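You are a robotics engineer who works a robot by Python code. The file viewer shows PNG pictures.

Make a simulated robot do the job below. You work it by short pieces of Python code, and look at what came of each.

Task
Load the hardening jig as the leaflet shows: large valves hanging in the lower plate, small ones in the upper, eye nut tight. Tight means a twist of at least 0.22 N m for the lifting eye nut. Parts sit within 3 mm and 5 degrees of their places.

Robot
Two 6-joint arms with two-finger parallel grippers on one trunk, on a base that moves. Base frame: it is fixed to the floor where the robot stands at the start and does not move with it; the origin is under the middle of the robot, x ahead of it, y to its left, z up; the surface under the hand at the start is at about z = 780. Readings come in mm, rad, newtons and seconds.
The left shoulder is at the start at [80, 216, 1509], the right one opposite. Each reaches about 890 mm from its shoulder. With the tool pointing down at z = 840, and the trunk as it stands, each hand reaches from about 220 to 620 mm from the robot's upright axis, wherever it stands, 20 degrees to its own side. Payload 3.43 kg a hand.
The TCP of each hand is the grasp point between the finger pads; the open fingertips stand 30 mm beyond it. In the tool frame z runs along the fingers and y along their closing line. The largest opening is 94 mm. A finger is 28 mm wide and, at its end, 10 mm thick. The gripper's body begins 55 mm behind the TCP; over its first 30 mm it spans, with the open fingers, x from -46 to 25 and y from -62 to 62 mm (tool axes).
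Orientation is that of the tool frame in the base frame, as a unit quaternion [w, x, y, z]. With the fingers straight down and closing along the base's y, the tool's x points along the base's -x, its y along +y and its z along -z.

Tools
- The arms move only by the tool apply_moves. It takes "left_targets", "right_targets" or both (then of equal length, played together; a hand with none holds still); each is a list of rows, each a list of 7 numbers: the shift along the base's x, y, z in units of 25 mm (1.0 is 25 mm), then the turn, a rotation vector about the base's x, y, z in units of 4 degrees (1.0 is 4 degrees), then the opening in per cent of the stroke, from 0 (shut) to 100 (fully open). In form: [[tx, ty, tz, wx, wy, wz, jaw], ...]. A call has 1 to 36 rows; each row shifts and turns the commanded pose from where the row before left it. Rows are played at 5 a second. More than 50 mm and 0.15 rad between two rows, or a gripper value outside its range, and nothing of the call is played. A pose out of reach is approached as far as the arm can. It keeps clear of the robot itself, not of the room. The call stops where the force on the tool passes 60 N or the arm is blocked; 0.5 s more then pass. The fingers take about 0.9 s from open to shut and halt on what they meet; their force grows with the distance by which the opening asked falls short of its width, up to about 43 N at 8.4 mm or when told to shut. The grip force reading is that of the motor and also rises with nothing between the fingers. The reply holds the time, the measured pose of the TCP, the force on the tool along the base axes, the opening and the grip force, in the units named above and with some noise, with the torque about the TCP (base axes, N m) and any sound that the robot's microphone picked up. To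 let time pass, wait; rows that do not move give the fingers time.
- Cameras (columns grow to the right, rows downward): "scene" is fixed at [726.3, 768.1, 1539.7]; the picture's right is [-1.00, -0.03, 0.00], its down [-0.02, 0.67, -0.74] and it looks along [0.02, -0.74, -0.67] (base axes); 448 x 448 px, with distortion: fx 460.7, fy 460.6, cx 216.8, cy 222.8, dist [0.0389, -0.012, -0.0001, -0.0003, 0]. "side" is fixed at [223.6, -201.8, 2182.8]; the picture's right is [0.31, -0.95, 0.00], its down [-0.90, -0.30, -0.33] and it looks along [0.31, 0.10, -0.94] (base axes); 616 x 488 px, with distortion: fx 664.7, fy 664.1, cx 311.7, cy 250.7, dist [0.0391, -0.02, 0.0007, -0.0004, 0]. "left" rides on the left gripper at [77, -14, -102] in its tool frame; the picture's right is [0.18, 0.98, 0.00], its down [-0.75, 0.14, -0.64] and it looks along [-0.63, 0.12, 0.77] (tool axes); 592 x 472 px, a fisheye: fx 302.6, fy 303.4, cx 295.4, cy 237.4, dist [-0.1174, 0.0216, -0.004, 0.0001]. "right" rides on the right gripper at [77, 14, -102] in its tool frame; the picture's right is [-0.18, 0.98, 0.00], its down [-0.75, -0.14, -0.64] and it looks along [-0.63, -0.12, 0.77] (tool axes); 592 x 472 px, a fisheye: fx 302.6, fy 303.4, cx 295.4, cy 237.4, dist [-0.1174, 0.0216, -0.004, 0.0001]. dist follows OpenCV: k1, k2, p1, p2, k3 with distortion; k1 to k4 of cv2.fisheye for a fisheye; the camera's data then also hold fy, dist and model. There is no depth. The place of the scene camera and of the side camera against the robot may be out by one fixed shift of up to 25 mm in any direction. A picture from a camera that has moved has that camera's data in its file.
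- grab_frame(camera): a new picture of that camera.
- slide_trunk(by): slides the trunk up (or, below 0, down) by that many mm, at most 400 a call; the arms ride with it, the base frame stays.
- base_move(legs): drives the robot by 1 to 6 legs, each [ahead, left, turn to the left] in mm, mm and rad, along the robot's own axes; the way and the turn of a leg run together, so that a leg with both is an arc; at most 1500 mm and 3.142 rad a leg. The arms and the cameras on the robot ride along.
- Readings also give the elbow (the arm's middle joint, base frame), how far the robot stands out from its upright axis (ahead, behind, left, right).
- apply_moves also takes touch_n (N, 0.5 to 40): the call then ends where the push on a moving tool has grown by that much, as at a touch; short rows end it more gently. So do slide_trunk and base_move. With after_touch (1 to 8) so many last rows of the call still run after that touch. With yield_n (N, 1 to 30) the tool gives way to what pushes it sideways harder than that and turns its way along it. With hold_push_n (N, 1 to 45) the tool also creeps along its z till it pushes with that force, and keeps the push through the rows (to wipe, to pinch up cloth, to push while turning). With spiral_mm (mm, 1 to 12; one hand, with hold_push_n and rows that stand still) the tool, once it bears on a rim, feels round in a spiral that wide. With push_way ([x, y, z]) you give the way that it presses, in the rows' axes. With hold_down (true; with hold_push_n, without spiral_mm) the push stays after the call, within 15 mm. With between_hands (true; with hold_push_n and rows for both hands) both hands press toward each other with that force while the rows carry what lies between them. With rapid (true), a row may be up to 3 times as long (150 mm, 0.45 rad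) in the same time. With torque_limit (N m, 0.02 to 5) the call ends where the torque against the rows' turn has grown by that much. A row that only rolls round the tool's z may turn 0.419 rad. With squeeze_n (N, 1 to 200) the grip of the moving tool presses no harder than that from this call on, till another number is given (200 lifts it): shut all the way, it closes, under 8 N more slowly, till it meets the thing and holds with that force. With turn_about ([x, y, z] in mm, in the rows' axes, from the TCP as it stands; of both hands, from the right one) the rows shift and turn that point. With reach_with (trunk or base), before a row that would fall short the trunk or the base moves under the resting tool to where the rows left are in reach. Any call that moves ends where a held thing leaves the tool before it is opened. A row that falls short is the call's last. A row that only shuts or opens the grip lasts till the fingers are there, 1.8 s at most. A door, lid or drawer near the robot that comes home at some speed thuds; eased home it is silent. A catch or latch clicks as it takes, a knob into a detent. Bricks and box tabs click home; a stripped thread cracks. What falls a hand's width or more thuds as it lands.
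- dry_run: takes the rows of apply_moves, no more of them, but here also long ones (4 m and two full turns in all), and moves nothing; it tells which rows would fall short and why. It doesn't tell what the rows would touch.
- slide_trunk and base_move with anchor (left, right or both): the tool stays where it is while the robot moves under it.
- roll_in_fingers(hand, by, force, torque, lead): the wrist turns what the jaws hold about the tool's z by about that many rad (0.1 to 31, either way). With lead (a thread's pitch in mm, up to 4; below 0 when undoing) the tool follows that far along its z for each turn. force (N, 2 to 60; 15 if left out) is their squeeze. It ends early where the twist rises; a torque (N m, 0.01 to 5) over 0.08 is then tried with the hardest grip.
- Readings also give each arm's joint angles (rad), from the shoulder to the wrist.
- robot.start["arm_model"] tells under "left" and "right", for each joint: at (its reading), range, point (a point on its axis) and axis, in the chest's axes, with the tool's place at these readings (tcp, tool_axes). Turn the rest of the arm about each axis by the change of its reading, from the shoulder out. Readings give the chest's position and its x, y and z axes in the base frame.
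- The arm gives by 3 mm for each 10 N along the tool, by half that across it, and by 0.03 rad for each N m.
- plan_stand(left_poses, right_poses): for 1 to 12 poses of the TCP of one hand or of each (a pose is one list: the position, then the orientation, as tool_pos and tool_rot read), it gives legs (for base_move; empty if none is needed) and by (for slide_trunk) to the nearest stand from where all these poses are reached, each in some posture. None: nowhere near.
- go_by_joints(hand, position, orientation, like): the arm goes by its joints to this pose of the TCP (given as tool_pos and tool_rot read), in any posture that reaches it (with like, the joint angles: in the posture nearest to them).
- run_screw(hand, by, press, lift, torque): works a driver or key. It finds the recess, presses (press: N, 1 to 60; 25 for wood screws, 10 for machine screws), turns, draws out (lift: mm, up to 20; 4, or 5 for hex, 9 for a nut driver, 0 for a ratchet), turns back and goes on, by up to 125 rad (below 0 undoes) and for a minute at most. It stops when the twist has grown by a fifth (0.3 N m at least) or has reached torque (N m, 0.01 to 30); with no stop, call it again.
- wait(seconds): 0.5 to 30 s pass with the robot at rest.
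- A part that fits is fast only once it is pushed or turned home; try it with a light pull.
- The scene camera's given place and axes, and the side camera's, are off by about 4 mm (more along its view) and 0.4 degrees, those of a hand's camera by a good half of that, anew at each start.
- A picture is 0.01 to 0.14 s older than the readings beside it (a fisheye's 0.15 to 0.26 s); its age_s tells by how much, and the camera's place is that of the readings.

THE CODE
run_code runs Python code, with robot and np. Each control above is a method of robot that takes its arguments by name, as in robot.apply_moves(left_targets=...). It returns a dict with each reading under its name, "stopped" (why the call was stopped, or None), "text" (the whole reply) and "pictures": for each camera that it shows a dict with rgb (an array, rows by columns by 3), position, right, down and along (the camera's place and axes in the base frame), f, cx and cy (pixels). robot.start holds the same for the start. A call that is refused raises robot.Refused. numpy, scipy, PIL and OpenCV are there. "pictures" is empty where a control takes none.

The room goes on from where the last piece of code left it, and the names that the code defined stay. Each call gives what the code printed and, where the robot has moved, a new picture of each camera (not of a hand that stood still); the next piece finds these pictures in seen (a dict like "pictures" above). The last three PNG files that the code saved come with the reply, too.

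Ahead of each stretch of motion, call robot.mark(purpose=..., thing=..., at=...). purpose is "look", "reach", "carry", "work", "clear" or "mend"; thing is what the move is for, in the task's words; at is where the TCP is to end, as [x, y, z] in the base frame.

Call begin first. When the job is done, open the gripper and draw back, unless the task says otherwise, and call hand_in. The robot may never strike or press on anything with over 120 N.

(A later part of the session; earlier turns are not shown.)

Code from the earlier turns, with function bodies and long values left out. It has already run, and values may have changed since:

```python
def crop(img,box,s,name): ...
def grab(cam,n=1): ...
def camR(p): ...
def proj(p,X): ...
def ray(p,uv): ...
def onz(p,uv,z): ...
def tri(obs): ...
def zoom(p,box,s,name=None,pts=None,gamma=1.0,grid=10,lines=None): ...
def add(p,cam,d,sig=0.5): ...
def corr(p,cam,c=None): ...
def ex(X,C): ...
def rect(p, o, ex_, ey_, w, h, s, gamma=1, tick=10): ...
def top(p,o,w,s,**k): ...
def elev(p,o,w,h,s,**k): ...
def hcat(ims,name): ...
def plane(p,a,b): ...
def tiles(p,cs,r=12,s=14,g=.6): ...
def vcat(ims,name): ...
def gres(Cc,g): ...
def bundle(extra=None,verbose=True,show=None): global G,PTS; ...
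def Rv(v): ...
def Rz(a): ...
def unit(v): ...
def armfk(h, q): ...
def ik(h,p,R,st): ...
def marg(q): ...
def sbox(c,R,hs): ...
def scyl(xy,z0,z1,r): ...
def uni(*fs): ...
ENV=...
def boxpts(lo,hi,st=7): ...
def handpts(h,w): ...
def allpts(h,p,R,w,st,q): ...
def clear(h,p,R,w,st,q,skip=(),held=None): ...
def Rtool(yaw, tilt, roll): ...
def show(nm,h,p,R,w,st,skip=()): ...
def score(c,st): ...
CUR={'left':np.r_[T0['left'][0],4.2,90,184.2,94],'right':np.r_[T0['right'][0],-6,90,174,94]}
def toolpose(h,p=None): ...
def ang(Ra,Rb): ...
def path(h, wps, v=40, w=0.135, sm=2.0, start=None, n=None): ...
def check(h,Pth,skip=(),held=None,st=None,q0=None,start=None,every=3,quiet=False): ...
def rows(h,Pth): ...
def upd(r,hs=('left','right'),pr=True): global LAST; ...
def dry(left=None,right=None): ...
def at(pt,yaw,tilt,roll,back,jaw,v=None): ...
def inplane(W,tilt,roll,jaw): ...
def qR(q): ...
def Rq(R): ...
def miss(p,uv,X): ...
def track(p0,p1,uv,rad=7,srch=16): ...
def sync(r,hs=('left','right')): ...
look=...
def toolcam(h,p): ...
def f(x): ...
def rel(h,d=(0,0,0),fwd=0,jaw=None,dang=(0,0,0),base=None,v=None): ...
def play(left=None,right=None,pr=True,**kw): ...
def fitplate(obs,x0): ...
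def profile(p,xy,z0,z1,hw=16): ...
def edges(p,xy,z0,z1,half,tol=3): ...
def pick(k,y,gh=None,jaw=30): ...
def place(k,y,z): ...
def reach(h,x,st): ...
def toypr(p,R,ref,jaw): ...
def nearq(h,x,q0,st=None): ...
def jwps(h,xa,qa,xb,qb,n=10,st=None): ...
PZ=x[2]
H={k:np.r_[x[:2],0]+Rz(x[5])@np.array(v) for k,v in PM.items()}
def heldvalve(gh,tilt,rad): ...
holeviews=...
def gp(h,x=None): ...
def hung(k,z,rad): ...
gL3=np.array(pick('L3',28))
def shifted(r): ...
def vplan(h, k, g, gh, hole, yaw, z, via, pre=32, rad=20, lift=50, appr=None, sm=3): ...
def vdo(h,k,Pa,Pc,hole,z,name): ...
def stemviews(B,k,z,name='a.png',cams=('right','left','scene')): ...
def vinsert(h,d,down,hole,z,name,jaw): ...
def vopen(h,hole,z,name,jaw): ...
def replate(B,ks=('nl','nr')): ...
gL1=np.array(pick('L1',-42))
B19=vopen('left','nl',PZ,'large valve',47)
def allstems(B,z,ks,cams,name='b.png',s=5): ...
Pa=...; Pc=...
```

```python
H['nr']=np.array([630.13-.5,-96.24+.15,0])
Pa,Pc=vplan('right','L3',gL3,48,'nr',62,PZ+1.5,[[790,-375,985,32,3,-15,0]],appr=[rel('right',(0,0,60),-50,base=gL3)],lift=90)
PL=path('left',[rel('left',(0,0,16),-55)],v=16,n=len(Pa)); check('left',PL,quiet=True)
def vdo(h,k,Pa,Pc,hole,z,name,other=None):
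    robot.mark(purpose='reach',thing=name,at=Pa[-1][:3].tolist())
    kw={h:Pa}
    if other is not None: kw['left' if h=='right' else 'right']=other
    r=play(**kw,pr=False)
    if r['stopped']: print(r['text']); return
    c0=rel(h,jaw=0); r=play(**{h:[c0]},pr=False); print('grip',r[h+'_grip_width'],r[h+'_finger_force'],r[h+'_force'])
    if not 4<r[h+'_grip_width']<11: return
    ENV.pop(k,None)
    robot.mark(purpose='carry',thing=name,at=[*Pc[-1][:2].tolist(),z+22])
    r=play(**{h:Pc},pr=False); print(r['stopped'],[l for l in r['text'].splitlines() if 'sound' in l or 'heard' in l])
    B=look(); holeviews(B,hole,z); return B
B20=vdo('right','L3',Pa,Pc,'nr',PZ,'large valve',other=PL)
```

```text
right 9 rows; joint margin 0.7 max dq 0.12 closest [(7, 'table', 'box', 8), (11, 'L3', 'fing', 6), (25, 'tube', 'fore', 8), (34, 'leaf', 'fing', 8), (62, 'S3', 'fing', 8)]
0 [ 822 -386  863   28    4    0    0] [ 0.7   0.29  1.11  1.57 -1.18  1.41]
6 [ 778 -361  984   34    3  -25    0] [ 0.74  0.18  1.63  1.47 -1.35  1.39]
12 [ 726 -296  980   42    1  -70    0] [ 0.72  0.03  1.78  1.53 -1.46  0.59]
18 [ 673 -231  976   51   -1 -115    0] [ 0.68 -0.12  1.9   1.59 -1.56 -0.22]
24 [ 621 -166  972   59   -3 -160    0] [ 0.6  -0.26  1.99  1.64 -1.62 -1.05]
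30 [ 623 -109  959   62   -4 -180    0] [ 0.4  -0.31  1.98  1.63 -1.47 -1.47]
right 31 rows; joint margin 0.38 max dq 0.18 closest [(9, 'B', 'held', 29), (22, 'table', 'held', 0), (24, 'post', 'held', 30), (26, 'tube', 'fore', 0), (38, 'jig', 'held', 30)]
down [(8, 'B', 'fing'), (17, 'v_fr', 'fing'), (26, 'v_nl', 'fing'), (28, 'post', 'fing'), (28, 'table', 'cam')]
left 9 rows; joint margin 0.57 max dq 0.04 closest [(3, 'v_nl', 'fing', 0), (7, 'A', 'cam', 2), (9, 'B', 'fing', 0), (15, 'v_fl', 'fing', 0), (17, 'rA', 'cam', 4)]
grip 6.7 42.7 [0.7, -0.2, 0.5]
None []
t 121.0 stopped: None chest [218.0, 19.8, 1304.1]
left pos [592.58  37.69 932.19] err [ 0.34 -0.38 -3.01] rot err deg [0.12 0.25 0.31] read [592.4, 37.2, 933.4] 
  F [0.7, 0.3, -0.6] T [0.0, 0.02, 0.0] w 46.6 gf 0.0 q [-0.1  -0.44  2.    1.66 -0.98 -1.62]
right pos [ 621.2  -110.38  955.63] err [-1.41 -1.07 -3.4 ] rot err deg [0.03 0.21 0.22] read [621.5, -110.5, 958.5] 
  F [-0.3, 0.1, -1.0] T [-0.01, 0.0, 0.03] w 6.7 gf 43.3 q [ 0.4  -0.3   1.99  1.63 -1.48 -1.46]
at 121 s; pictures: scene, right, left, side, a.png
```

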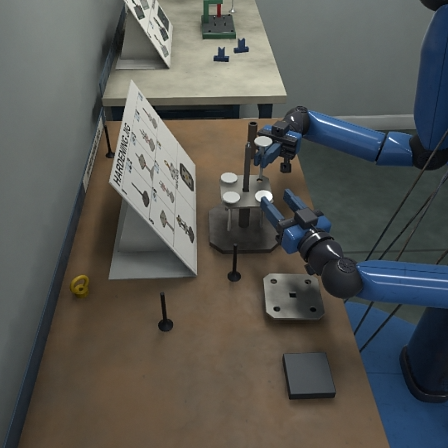

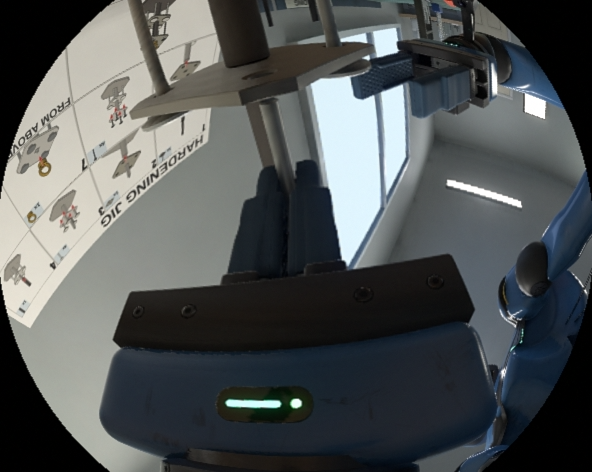

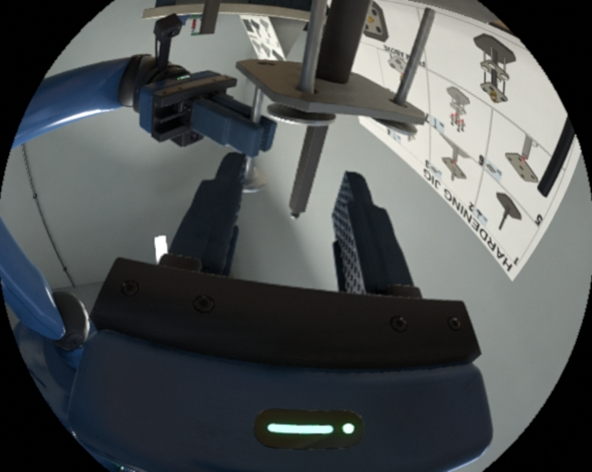

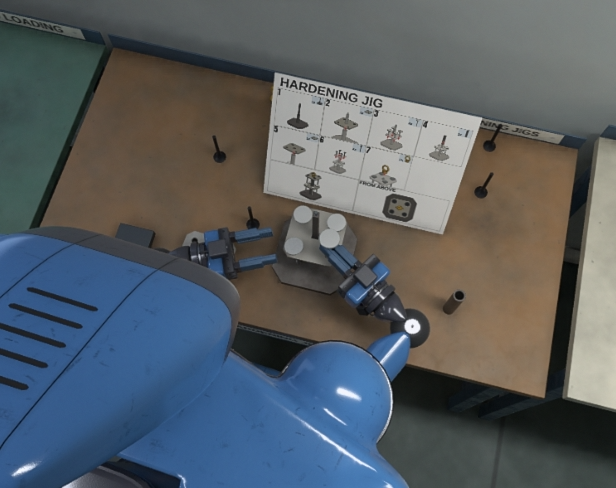

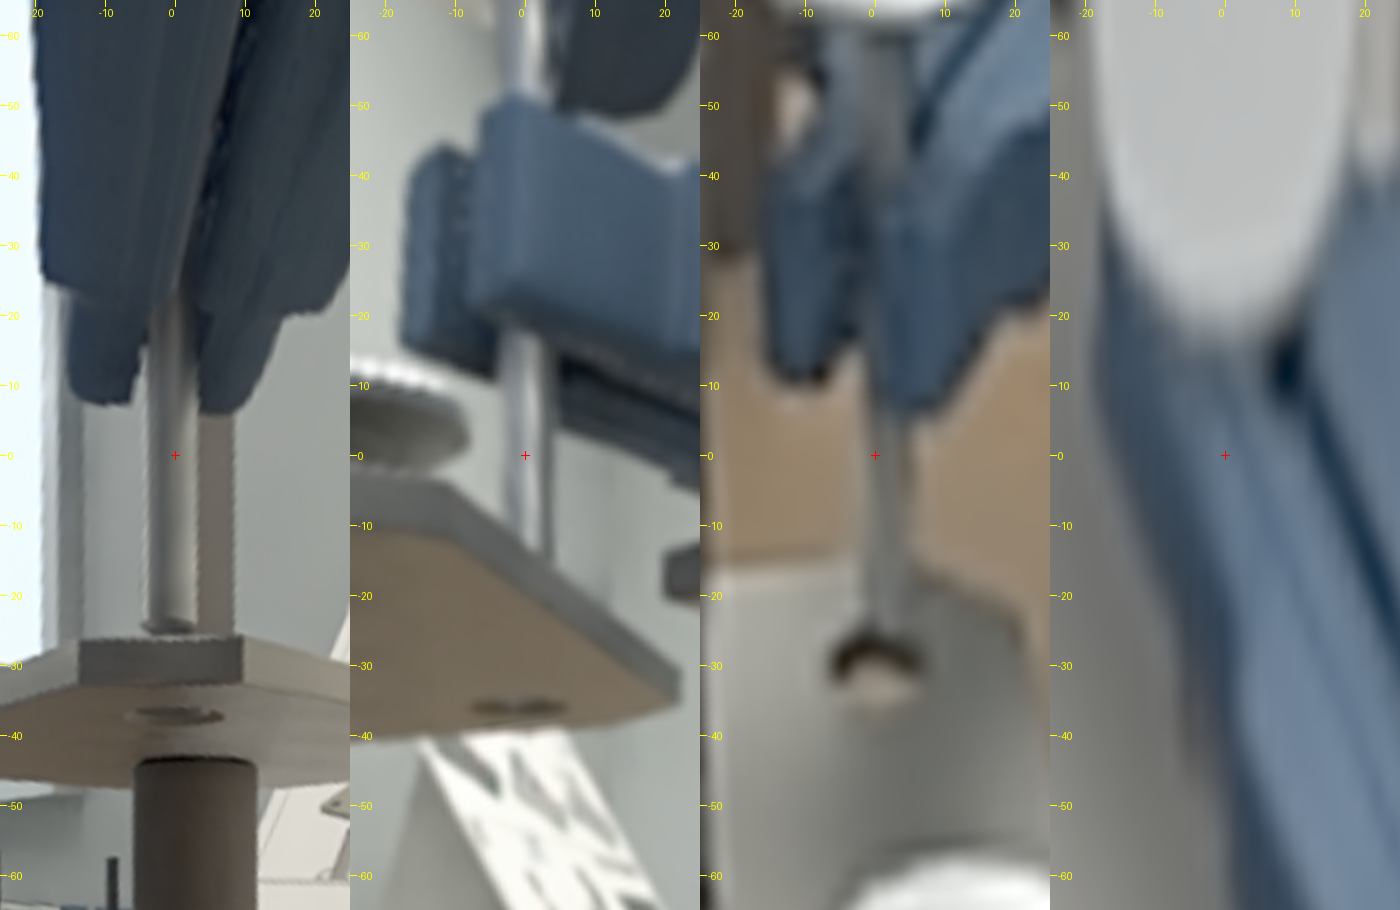

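```python
B21=vinsert('right',(1.3,1.4),37.5,'nr',PZ,'large valve',46)
```

```text
t 123.2 stopped: None chest [218.0, 19.8, 1304.1]
right pos [ 622.89 -107.9   917.75] err [-1.01  0.01 -3.79] rot err deg [0.2  0.23 0.24] read [622.5, -108.1, 920.8] 
  F [0.5, 0.0, -2.0] T [-0.01, -0.01, 0.0] w 6.7 gf 43.0 q [ 0.39 -0.3   1.86  1.64 -1.48 -1.58]
  > right joints allow a turn about the tool's z of: [4.538, -1.396]
t 123.7 stopped: None chest [218.0, 19.8, 1304.1]
right pos [ 622.94 -107.94  917.96] err [-0.96 -0.04 -3.58] rot err deg [0.15 0.25 0.23] read [622.5, -108.1, 921.0] 
  F [0.1, 0.1, -1.0] T [0.0, 0.01, -0.04] w 6.7 gf 42.5 q [ 0.39 -0.3   1.86  1.64 -1.48 -1.58]
at 124 s; pictures: scene, right, side, b.png
```

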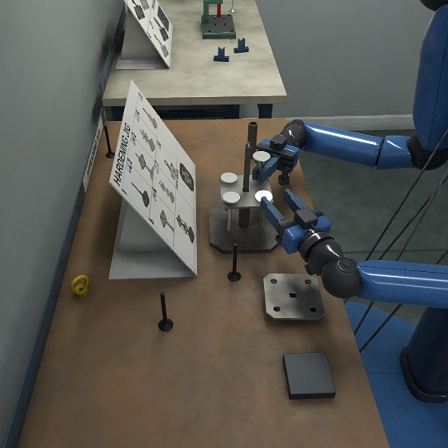

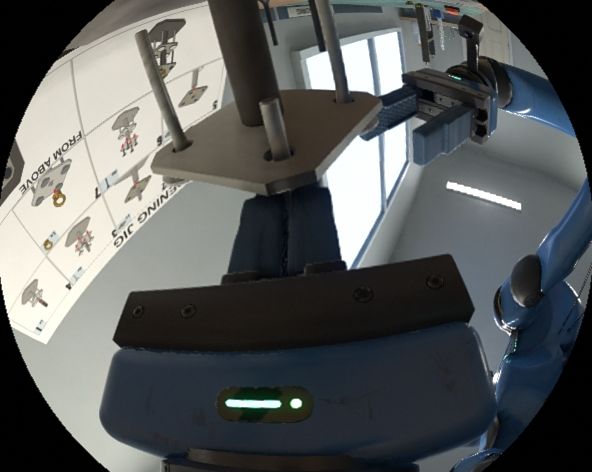

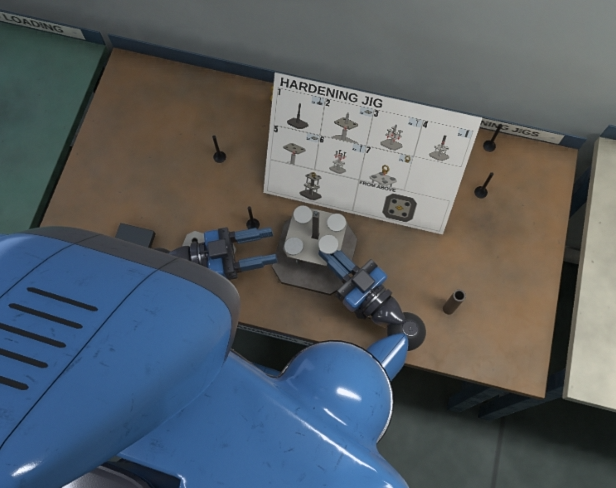

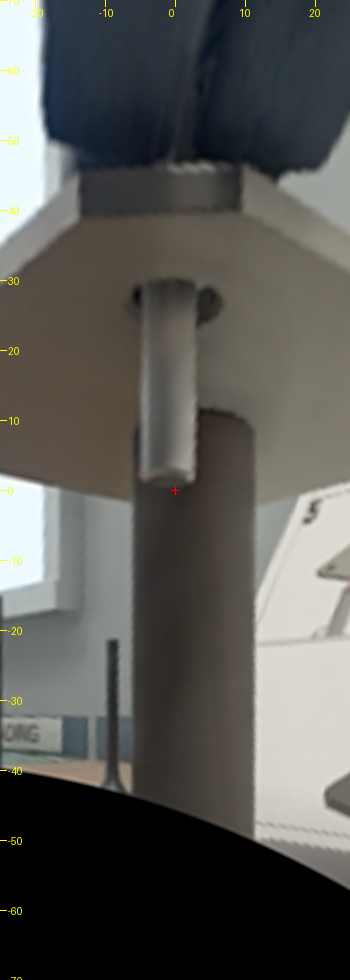

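```python
B22=vopen('right','nr',PZ,'large valve',47)
ENV['v_nr']=hung('nr',PZ,19.5)
allstems(B22,PZ,('fl','fr'),('left','right','scene'),'a.png',7)
allstems(B22,PZ,('nl','nr'),('left','right','scene'),'b.png',7)
def es(B,ks,cams=('left','right','scene')):
    for k in ks: print(k,[np.cross(unit((H[k]-B[c]['position'])*[1,1,0]),[0,0,1])[:2] for c in cams])
es(B22,('fl','fr','nl','nr'))
```

```text
[]
t 125.8 stopped: None chest [218.0, 19.8, 1304.1]
left pos [592.59  37.7  932.19] err [ 0.35 -0.37 -3.01] rot err deg [0.12 0.25 0.31] read [592.5, 37.2, 933.4] 
  F [-0.2, 0.5, -0.5] T [0.0, 0.0, 0.01] w 46.6 gf 0.0 q [-0.1  -0.44  2.    1.66 -0.98 -1.62]
right pos [ 622.54 -108.11  917.26] err [-1.36 -0.21 -4.28] rot err deg [ 0.02 -0.23  0.17] read [622.4, -108.8, 920.7] 
  F [0.7, 0.0, -1.3] T [-0.01, -0.04, 0.0] w 46.6 gf 0.0 q [ 0.4  -0.3   1.86  1.64 -1.48 -1.59]
fl [array([-0.64, -0.76]), array([ 0.79, -0.62]), array([-1.  ,  0.02])]
fr [array([-0.78, -0.63]), array([ 0.58, -0.82]), array([-1.  ,  0.01])]
nl [array([-0.85, -0.53]), array([ 0.94, -0.35]), array([-0.99,  0.11])]
nr [array([-0.92, -0.4 ]), array([ 0.81, -0.59]), array([-1.  ,  0.09])]
at 126 s; pictures: scene, right, side, a.png, b.png
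```

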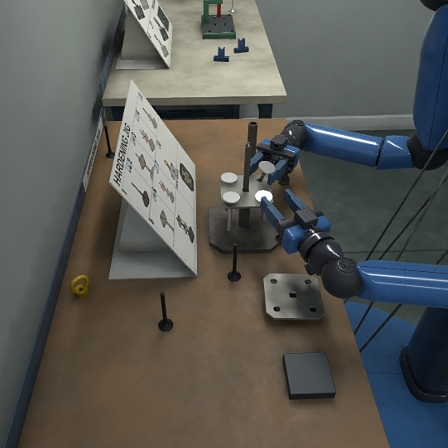

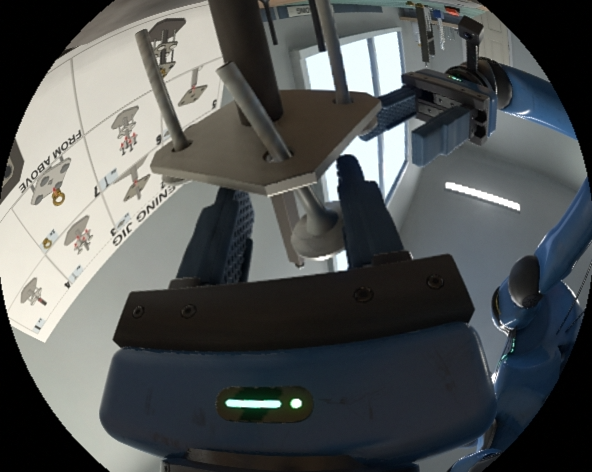

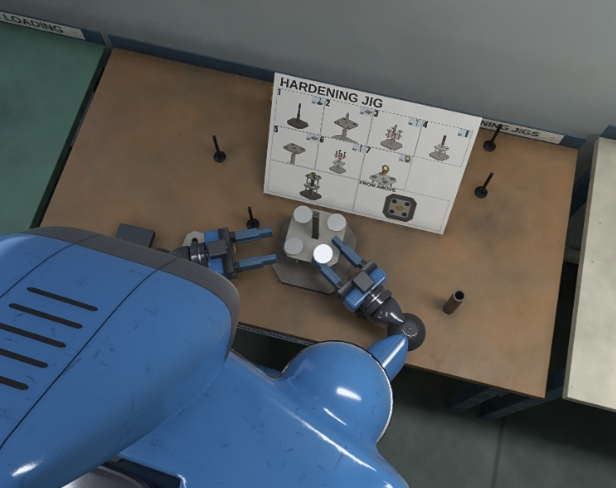

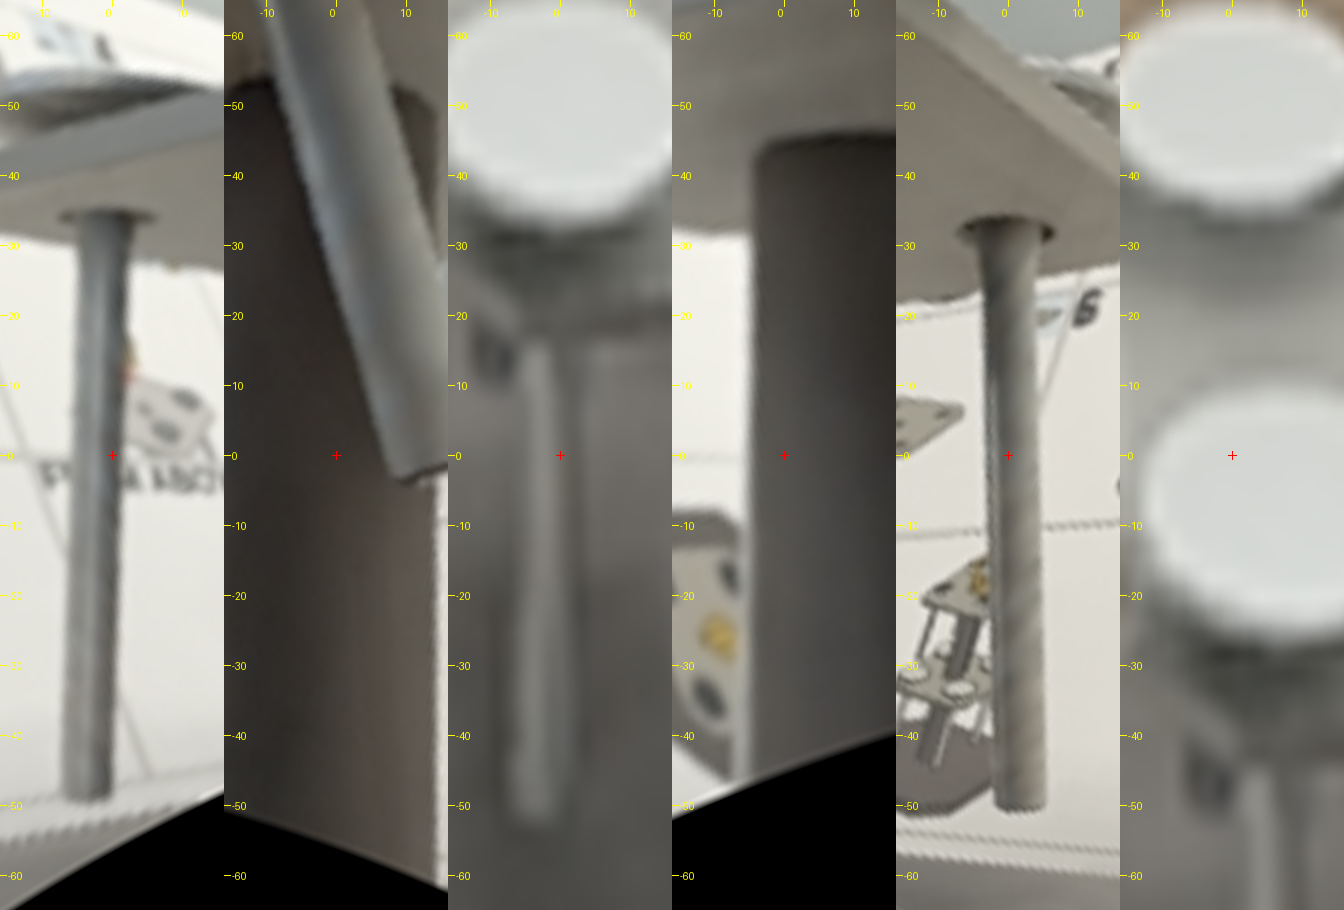

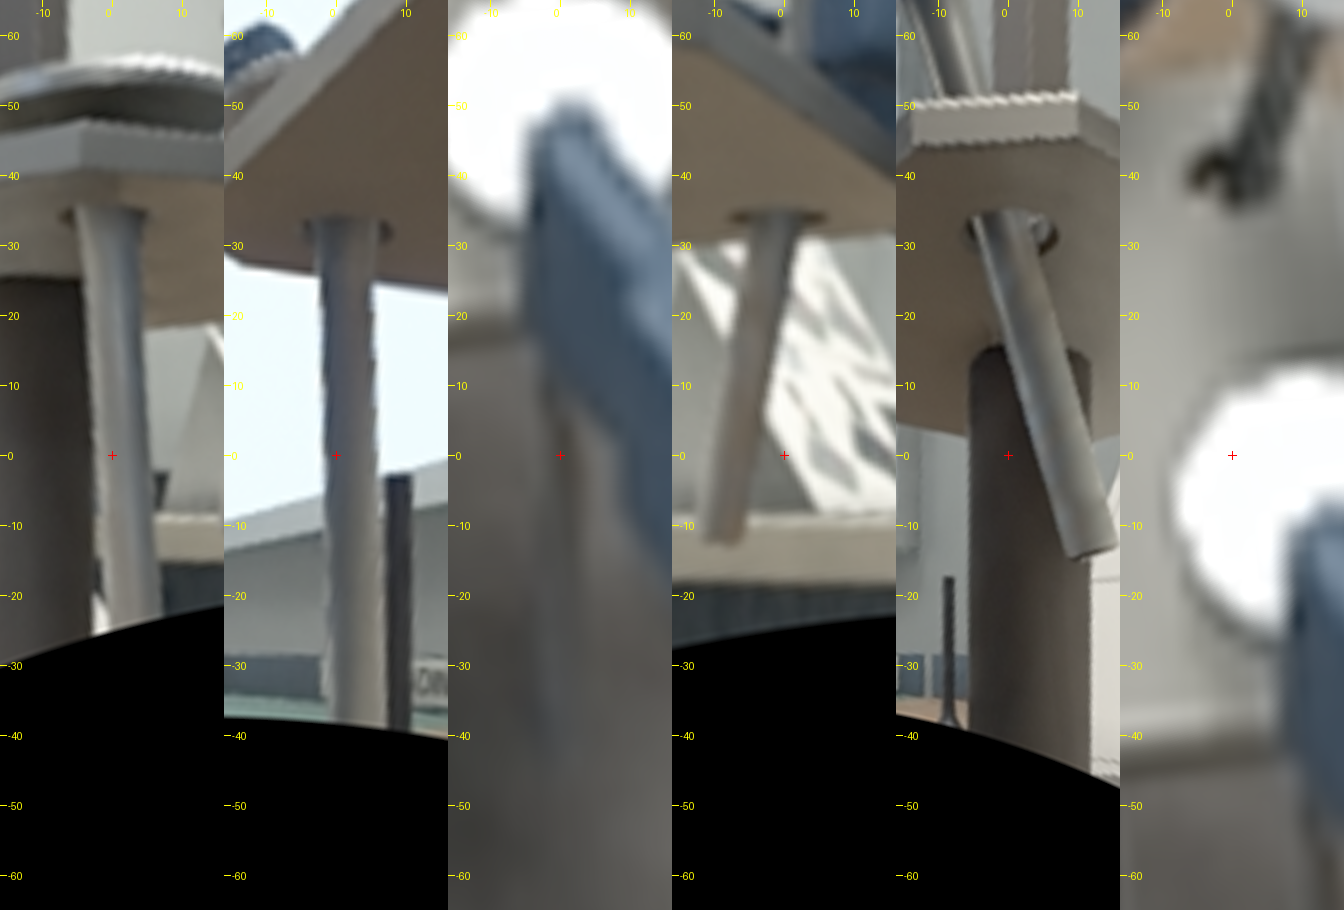

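```python
tp,tR=toolpose('right',B22['right'])
hcat([rect(B22['right'],tp+15*tR[:,2],-tR[:,1],(0,0,1),100,130,6,gamma=.55),top(B22['side'],H['nr']+[0,0,PZ+42],110,5,gamma=.7),zoom(B22['scene'],(245,145,290,195),10,gamma=.7)],'a.png')
print(tR)
```

```text
[[ 0.04 -0.88  0.47]
 [ 0.06  0.47  0.88]
 [-1.   -0.    0.07]]
at 126 s; pictures: a.png
```

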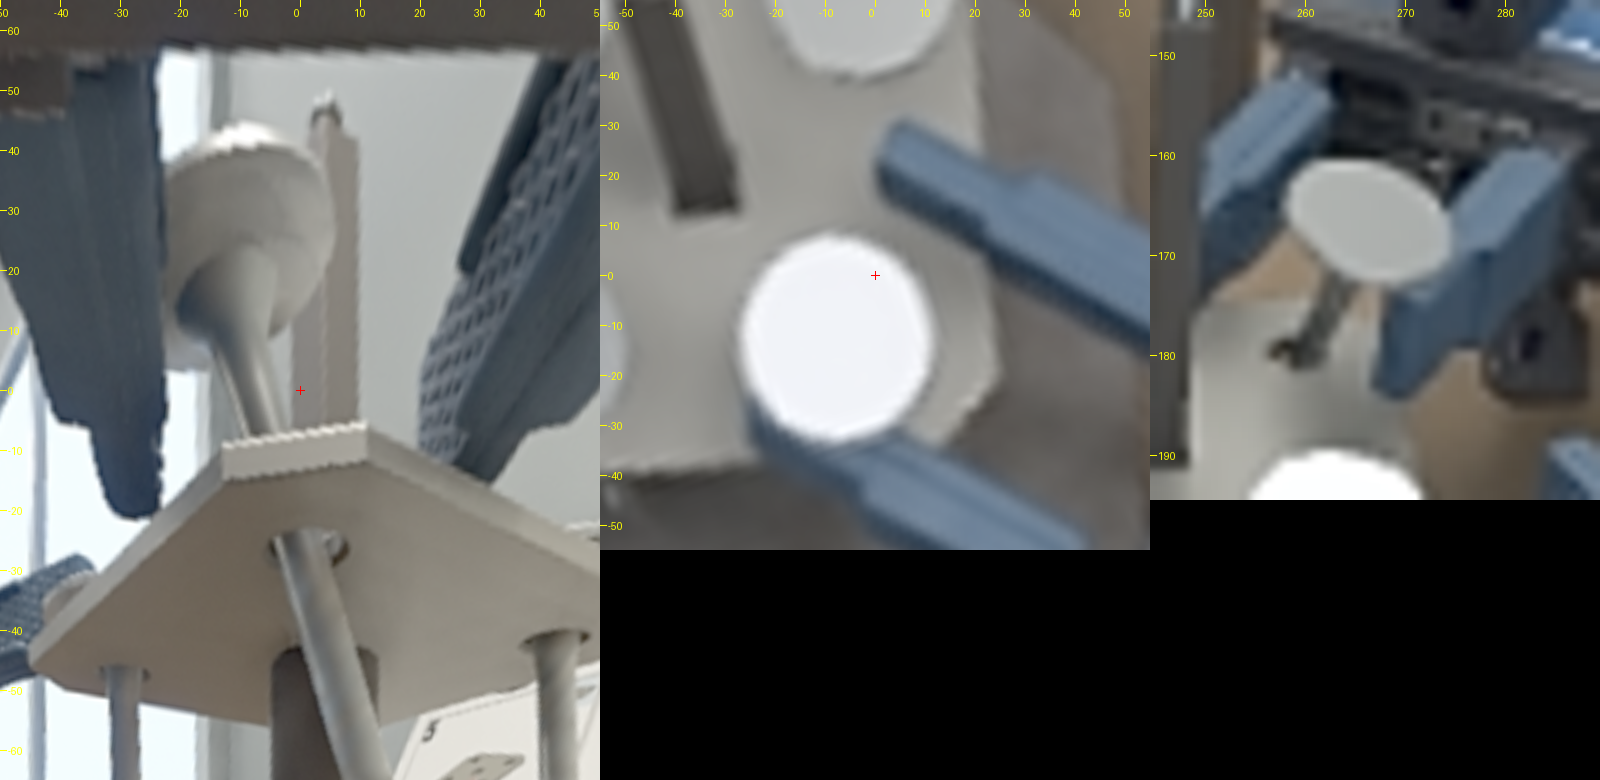

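```python
ey=Rtool(*CUR['right'][3:6])[:,1]
robot.mark(purpose='mend',thing='large valve',at=(CUR['right'][:3]-1.0*ey).tolist())
r=play(right=[rel('right',-ey*s,jaw=j) for s,j in((.3,37),(.6,27),(1.0,17),(1.0,17))],pr=False)
B23=look(['right','side','scene','left'])
tp,tR=toolpose('right',B23['right'])
hcat([rect(B23['right'],tp+15*tR[:,2],-tR[:,1],(0,0,1),70,150,6,gamma=.55),top(B23['side'],H['nr']+[0,0,PZ+42],90,5,gamma=.7),elev(B23['left'],H['nr']+[0,0,PZ],50,150,6,gamma=.7)],'a.png')
```

```text
t 127.8 stopped: None chest [218.0, 19.8, 1304.1]
right pos [ 624.82 -108.69  917.93] err [ 0.03 -0.32 -3.61] rot err deg [-0.08 -0.24  0.25] read [623.7, -108.7, 921.6] 
  F [-0.4, -1.2, -0.5] T [0.02, 0.0, -0.01] w 17.3 gf 2.8 q [ 0.39 -0.29  1.86  1.64 -1.48 -1.59]
left pos [592.58  37.69 932.19] err [ 0.34 -0.38 -3.01] rot err deg [0.12 0.25 0.31] read [592.4, 37.2, 933.4] 
  F [0.0, -0.2, 0.1] T [0.03, 0.0, 0.0] w 46.6 gf 0.1 q [-0.1  -0.44  2.    1.66 -0.98 -1.62]
at 128 s; pictures: scene, right, side, a.png
```

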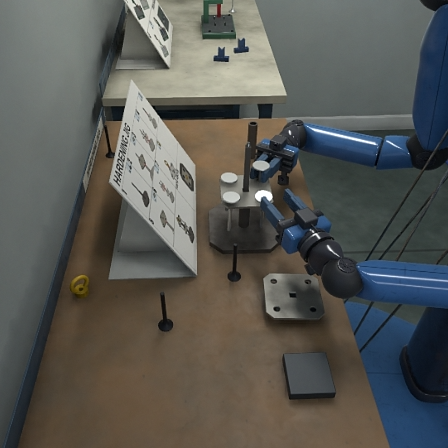

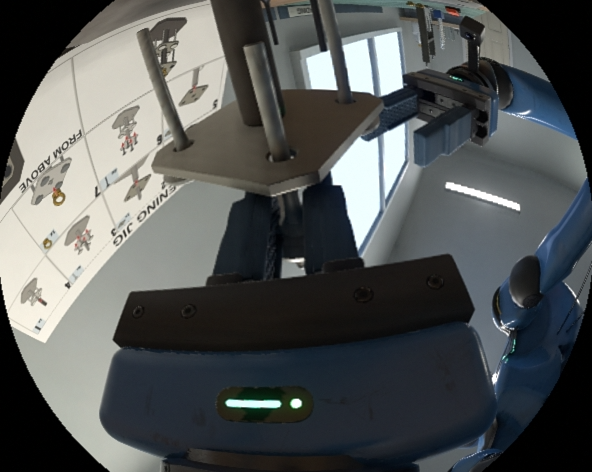

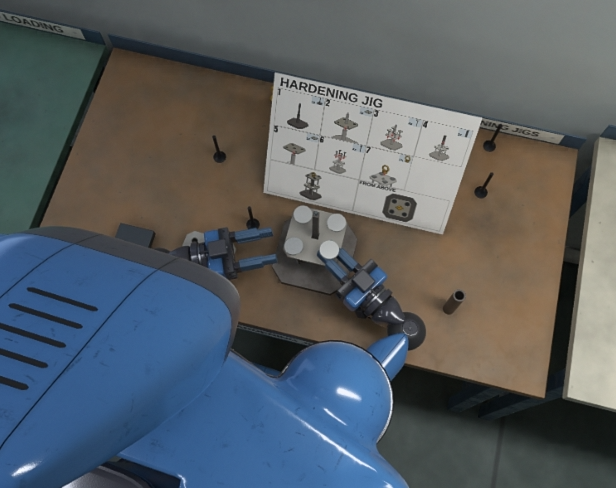

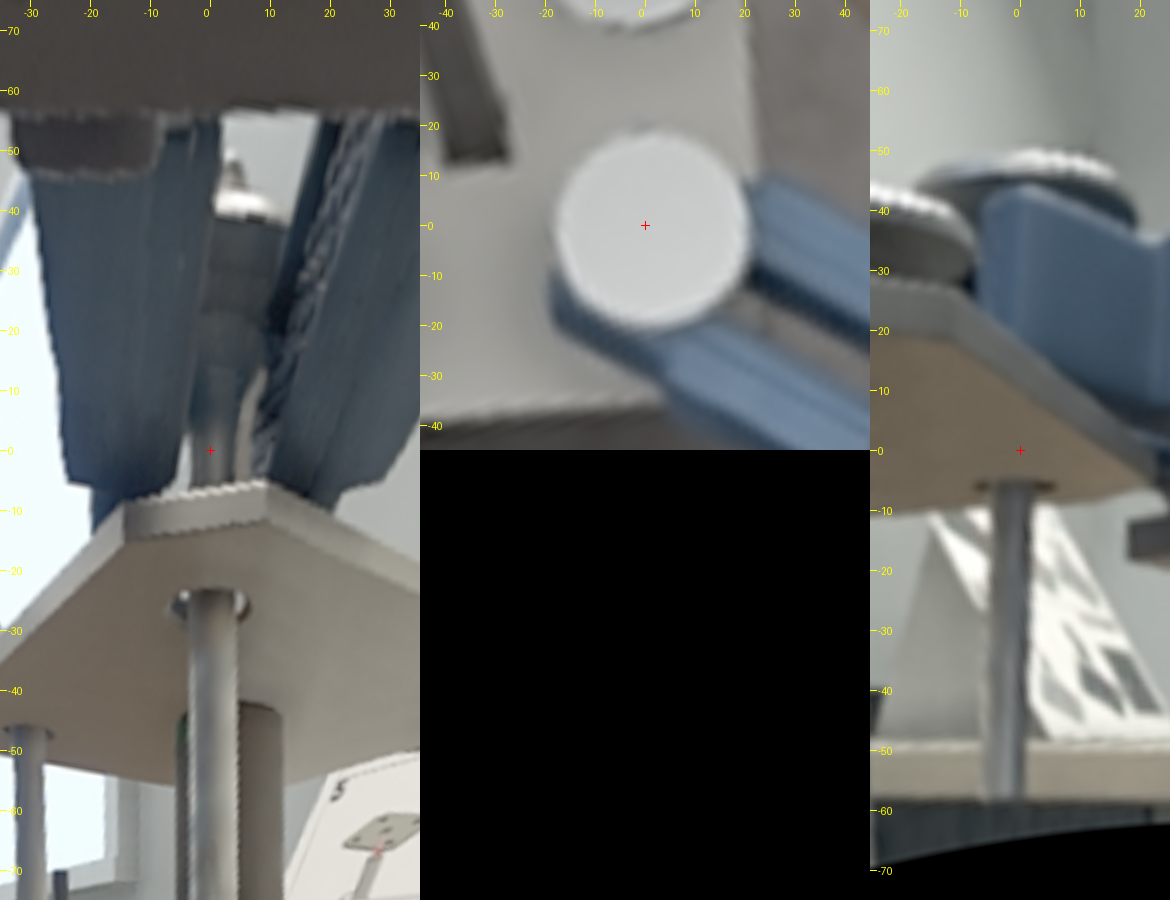

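```python
B24=vopen('right','nr',PZ,'large valve',47)
allstems(B24,PZ,('fl','fr'),('left','right','scene'),'a.png',7)
allstems(B24,PZ,('nl','nr'),('left','right','scene'),'b.png',7)
```

```text
[]
t 129.5 stopped: None chest [217.9, 19.8, 1304.1]
left pos [592.48  37.7  932.19] err [ 0.24 -0.37 -3.  ] rot err deg [0.12 0.25 0.31] read [592.4, 37.2, 933.4] 
  F [0.3, 0.0, -0.3] T [0.01, 0.02, 0.01] w 46.6 gf 0.2 q [-0.1  -0.44  2.    1.66 -0.98 -1.62]
right pos [ 624.83 -108.69  918.02] err [ 0.04 -0.32 -3.51] rot err deg [-0.08 -0.23  0.25] read [623.8, -108.7, 921.7] 
  F [0.5, -0.1, -0.3] T [0.01, 0.02, 0.03] w 47.7 gf 0.0 q [ 0.39 -0.29  1.86  1.64 -1.48 -1.59]
at 130 s; pictures: scene, right, side, a.png, b.png
```

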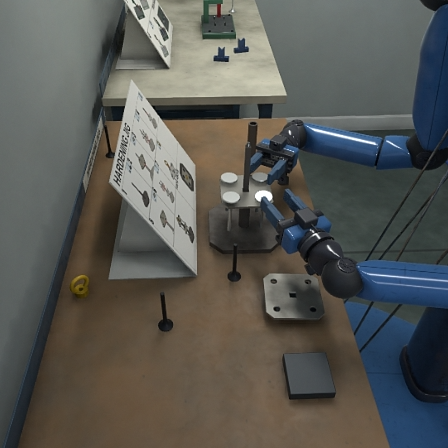

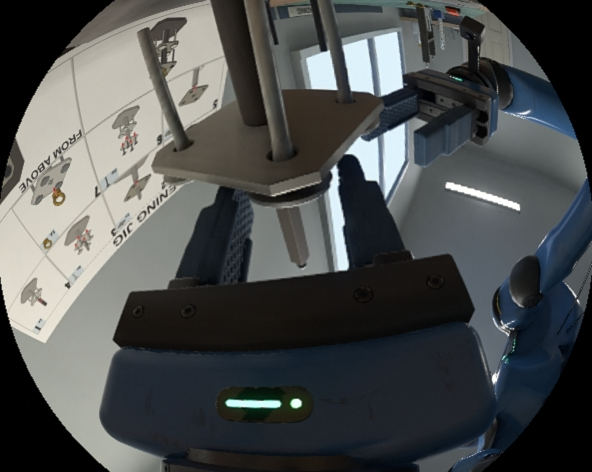

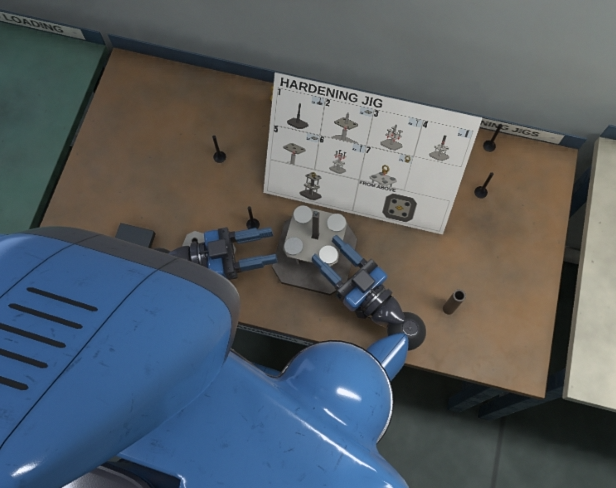

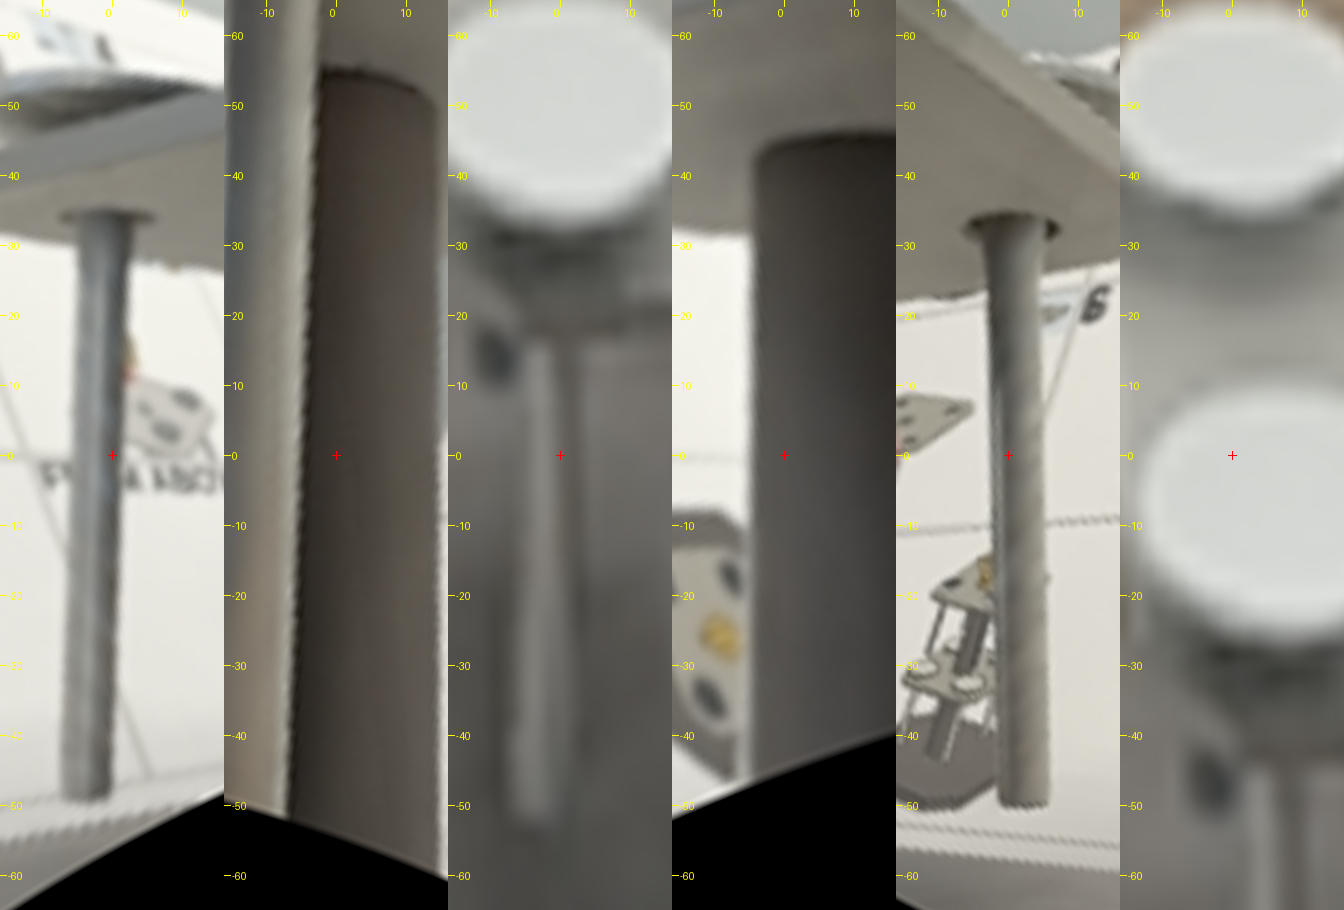

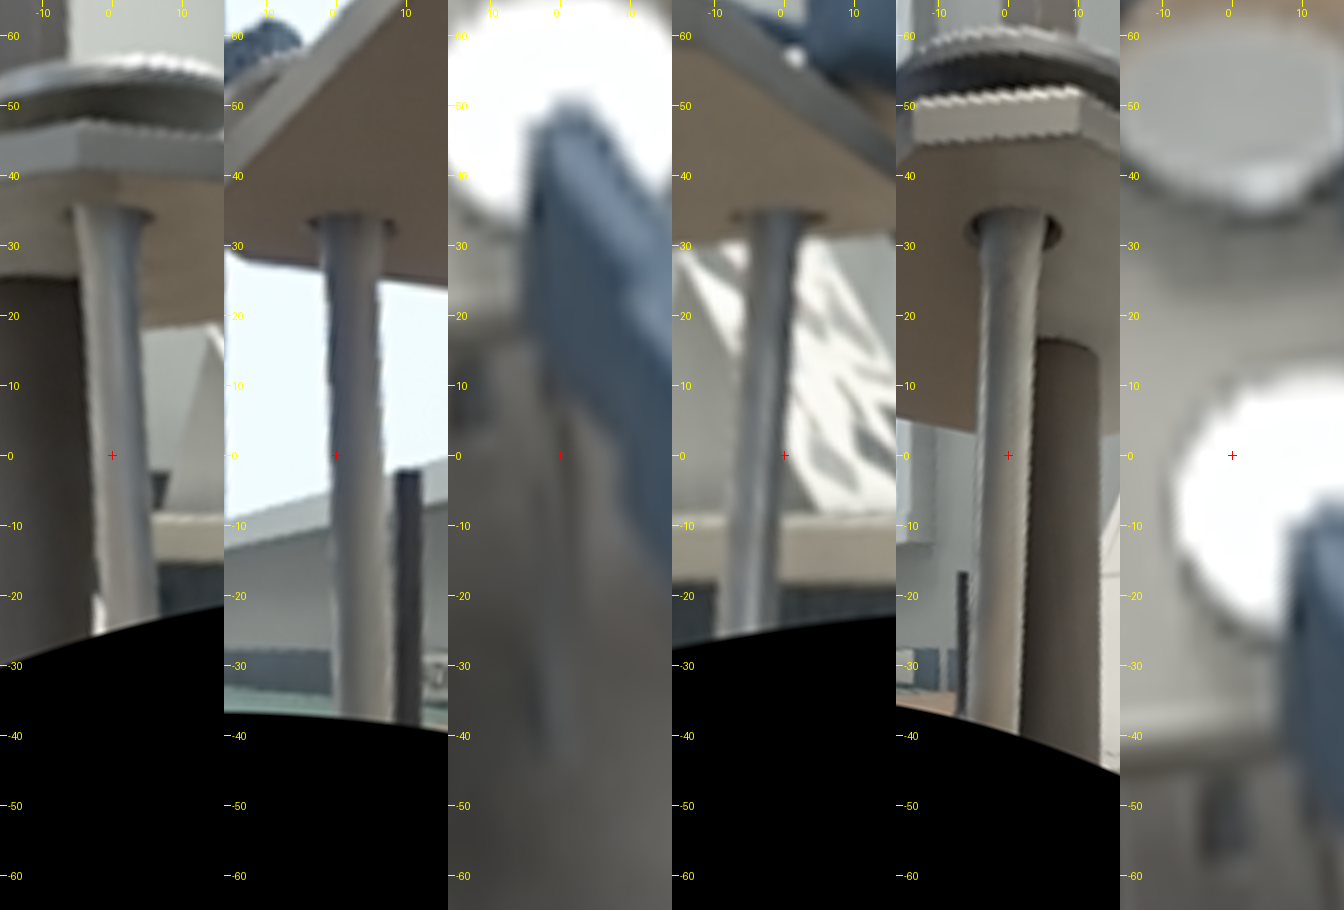

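```python
def patpose(h,k,yaw,z,jaw=16,back=19): return np.array(at(H[k]+[0,0,z],yaw,0,180 if h=='left' else -180,back,jaw))
PL=path('left',[patpose('left','fl',-50,933.5)],v=16); check('left',PL,quiet=True)
a=patpose('right','nr',62,931.5,47); PR=path('right',[np.r_[a,3],rel('right',(0,0,.01),jaw=16,base=a,v=.004)],sm=1); check('right',PR,quiet=True)
robot.mark(purpose='reach',thing='large valves',at=PR[-1][:3].tolist())
r=play(PL,PR)
def patdown(zt,hs=('left','right'),name='large valves'):
    r=robot.wait(seconds=.5); kw={}
    for h in hs:
        zc=toolpose(h)[0][2]+(3.0 if h=='right' else .8); z=(r[h+'_tool_pos'][2]+zc)/2; print(h,r[h+'_tool_pos'][2],zc)
        kw[h]=path(h,[rel(h,(0,0,zt-z))],v=1.5,sm=0,n=6)
    robot.mark(purpose='work',thing=name,at=kw[hs[-1]][-1][:3].tolist())
    return play(**kw,touch_n=6,pr=False)
r=patdown(923.9); print(r['stopped'])
B25=look()
allstems(B25,PZ,('fl','nr'),('left','right','scene'),'a.png',7)
```

```text
left 9 rows; joint margin 0.57 max dq 0.07 closest [(8, 'v_fl', 'fing', 8), (9, 'v_nl', 'fing', 4), (14, 'B', 'body', 8), (16, 'A', 'cam', 0), (17, 'post', 'fing', 6)]
right 8 rows; joint margin 0.51 max dq 0.02 closest [(3, 'v_nr', 'fing', 0), (8, 'B', 'fing', 0), (14, 'v_fr', 'fing', 0), (25, 'v_nl', 'fing', 0), (27, 'post', 'fing', 0)]
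t 131.7 stopped: None chest [218.0, 19.8, 1304.1]
left pos [683.82  -4.34 930.37] err [ 0.11 -0.37 -3.13] rot err deg [-0.25  0.17  0.15] read [684.5, -4.5, 930.7] 
  F [-0.5, 0.1, 0.1] T [-0.02, 0.0, 0.0] w 16.6 gf 0.1 q [-0.32 -0.25  1.9   1.44 -0.56 -1.41]
right pos [ 620.92 -113.74  928.32] err [ 0.21 -0.87 -3.19] rot err deg [0.15 0.   0.17] read [619.5, -113.2, 931.3] 
  F [0.1, -0.1, 0.0] T [-0.03, 0.0, -0.01] w 16.2 gf 0.0 q [ 0.42 -0.3   1.94  1.57 -1.5  -1.5 ]
  > left joints allow a turn about the tool's z of: [1.571, -4.363]
  > right joints allow a turn about the tool's z of: [4.363, -1.396]
left 930.8 931.2438446539782
right 931.3 931.3266147410095
None
t 134.2 stopped: None chest [220.0, 20.8, 1303.4]
left pos [683.58  -3.33 925.73] err [-0.13  0.64 -0.64] rot err deg [-0.21  0.08  0.12] read [684.4, -5.0, 924.9] 
  F [0.5, -0.9, 2.2] T [-0.01, -0.05, 0.03] w 16.7 gf 0.2 q [-0.32 -0.24  1.88  1.48 -0.55 -1.46]
right pos [ 620.22 -113.9   922.47] err [-0.49 -1.03 -1.63] rot err deg [ 0.3  -0.23  0.11] read [620.8, -113.1, 925.8] 
  F [-0.2, 0.4, 5.5] T [0.13, -0.05, -0.01] w 16.2 gf 0.0 q [ 0.42 -0.3   1.92  1.57 -1.5  -1.53]
at 134 s; pictures: scene, right, left, side, a.png
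```

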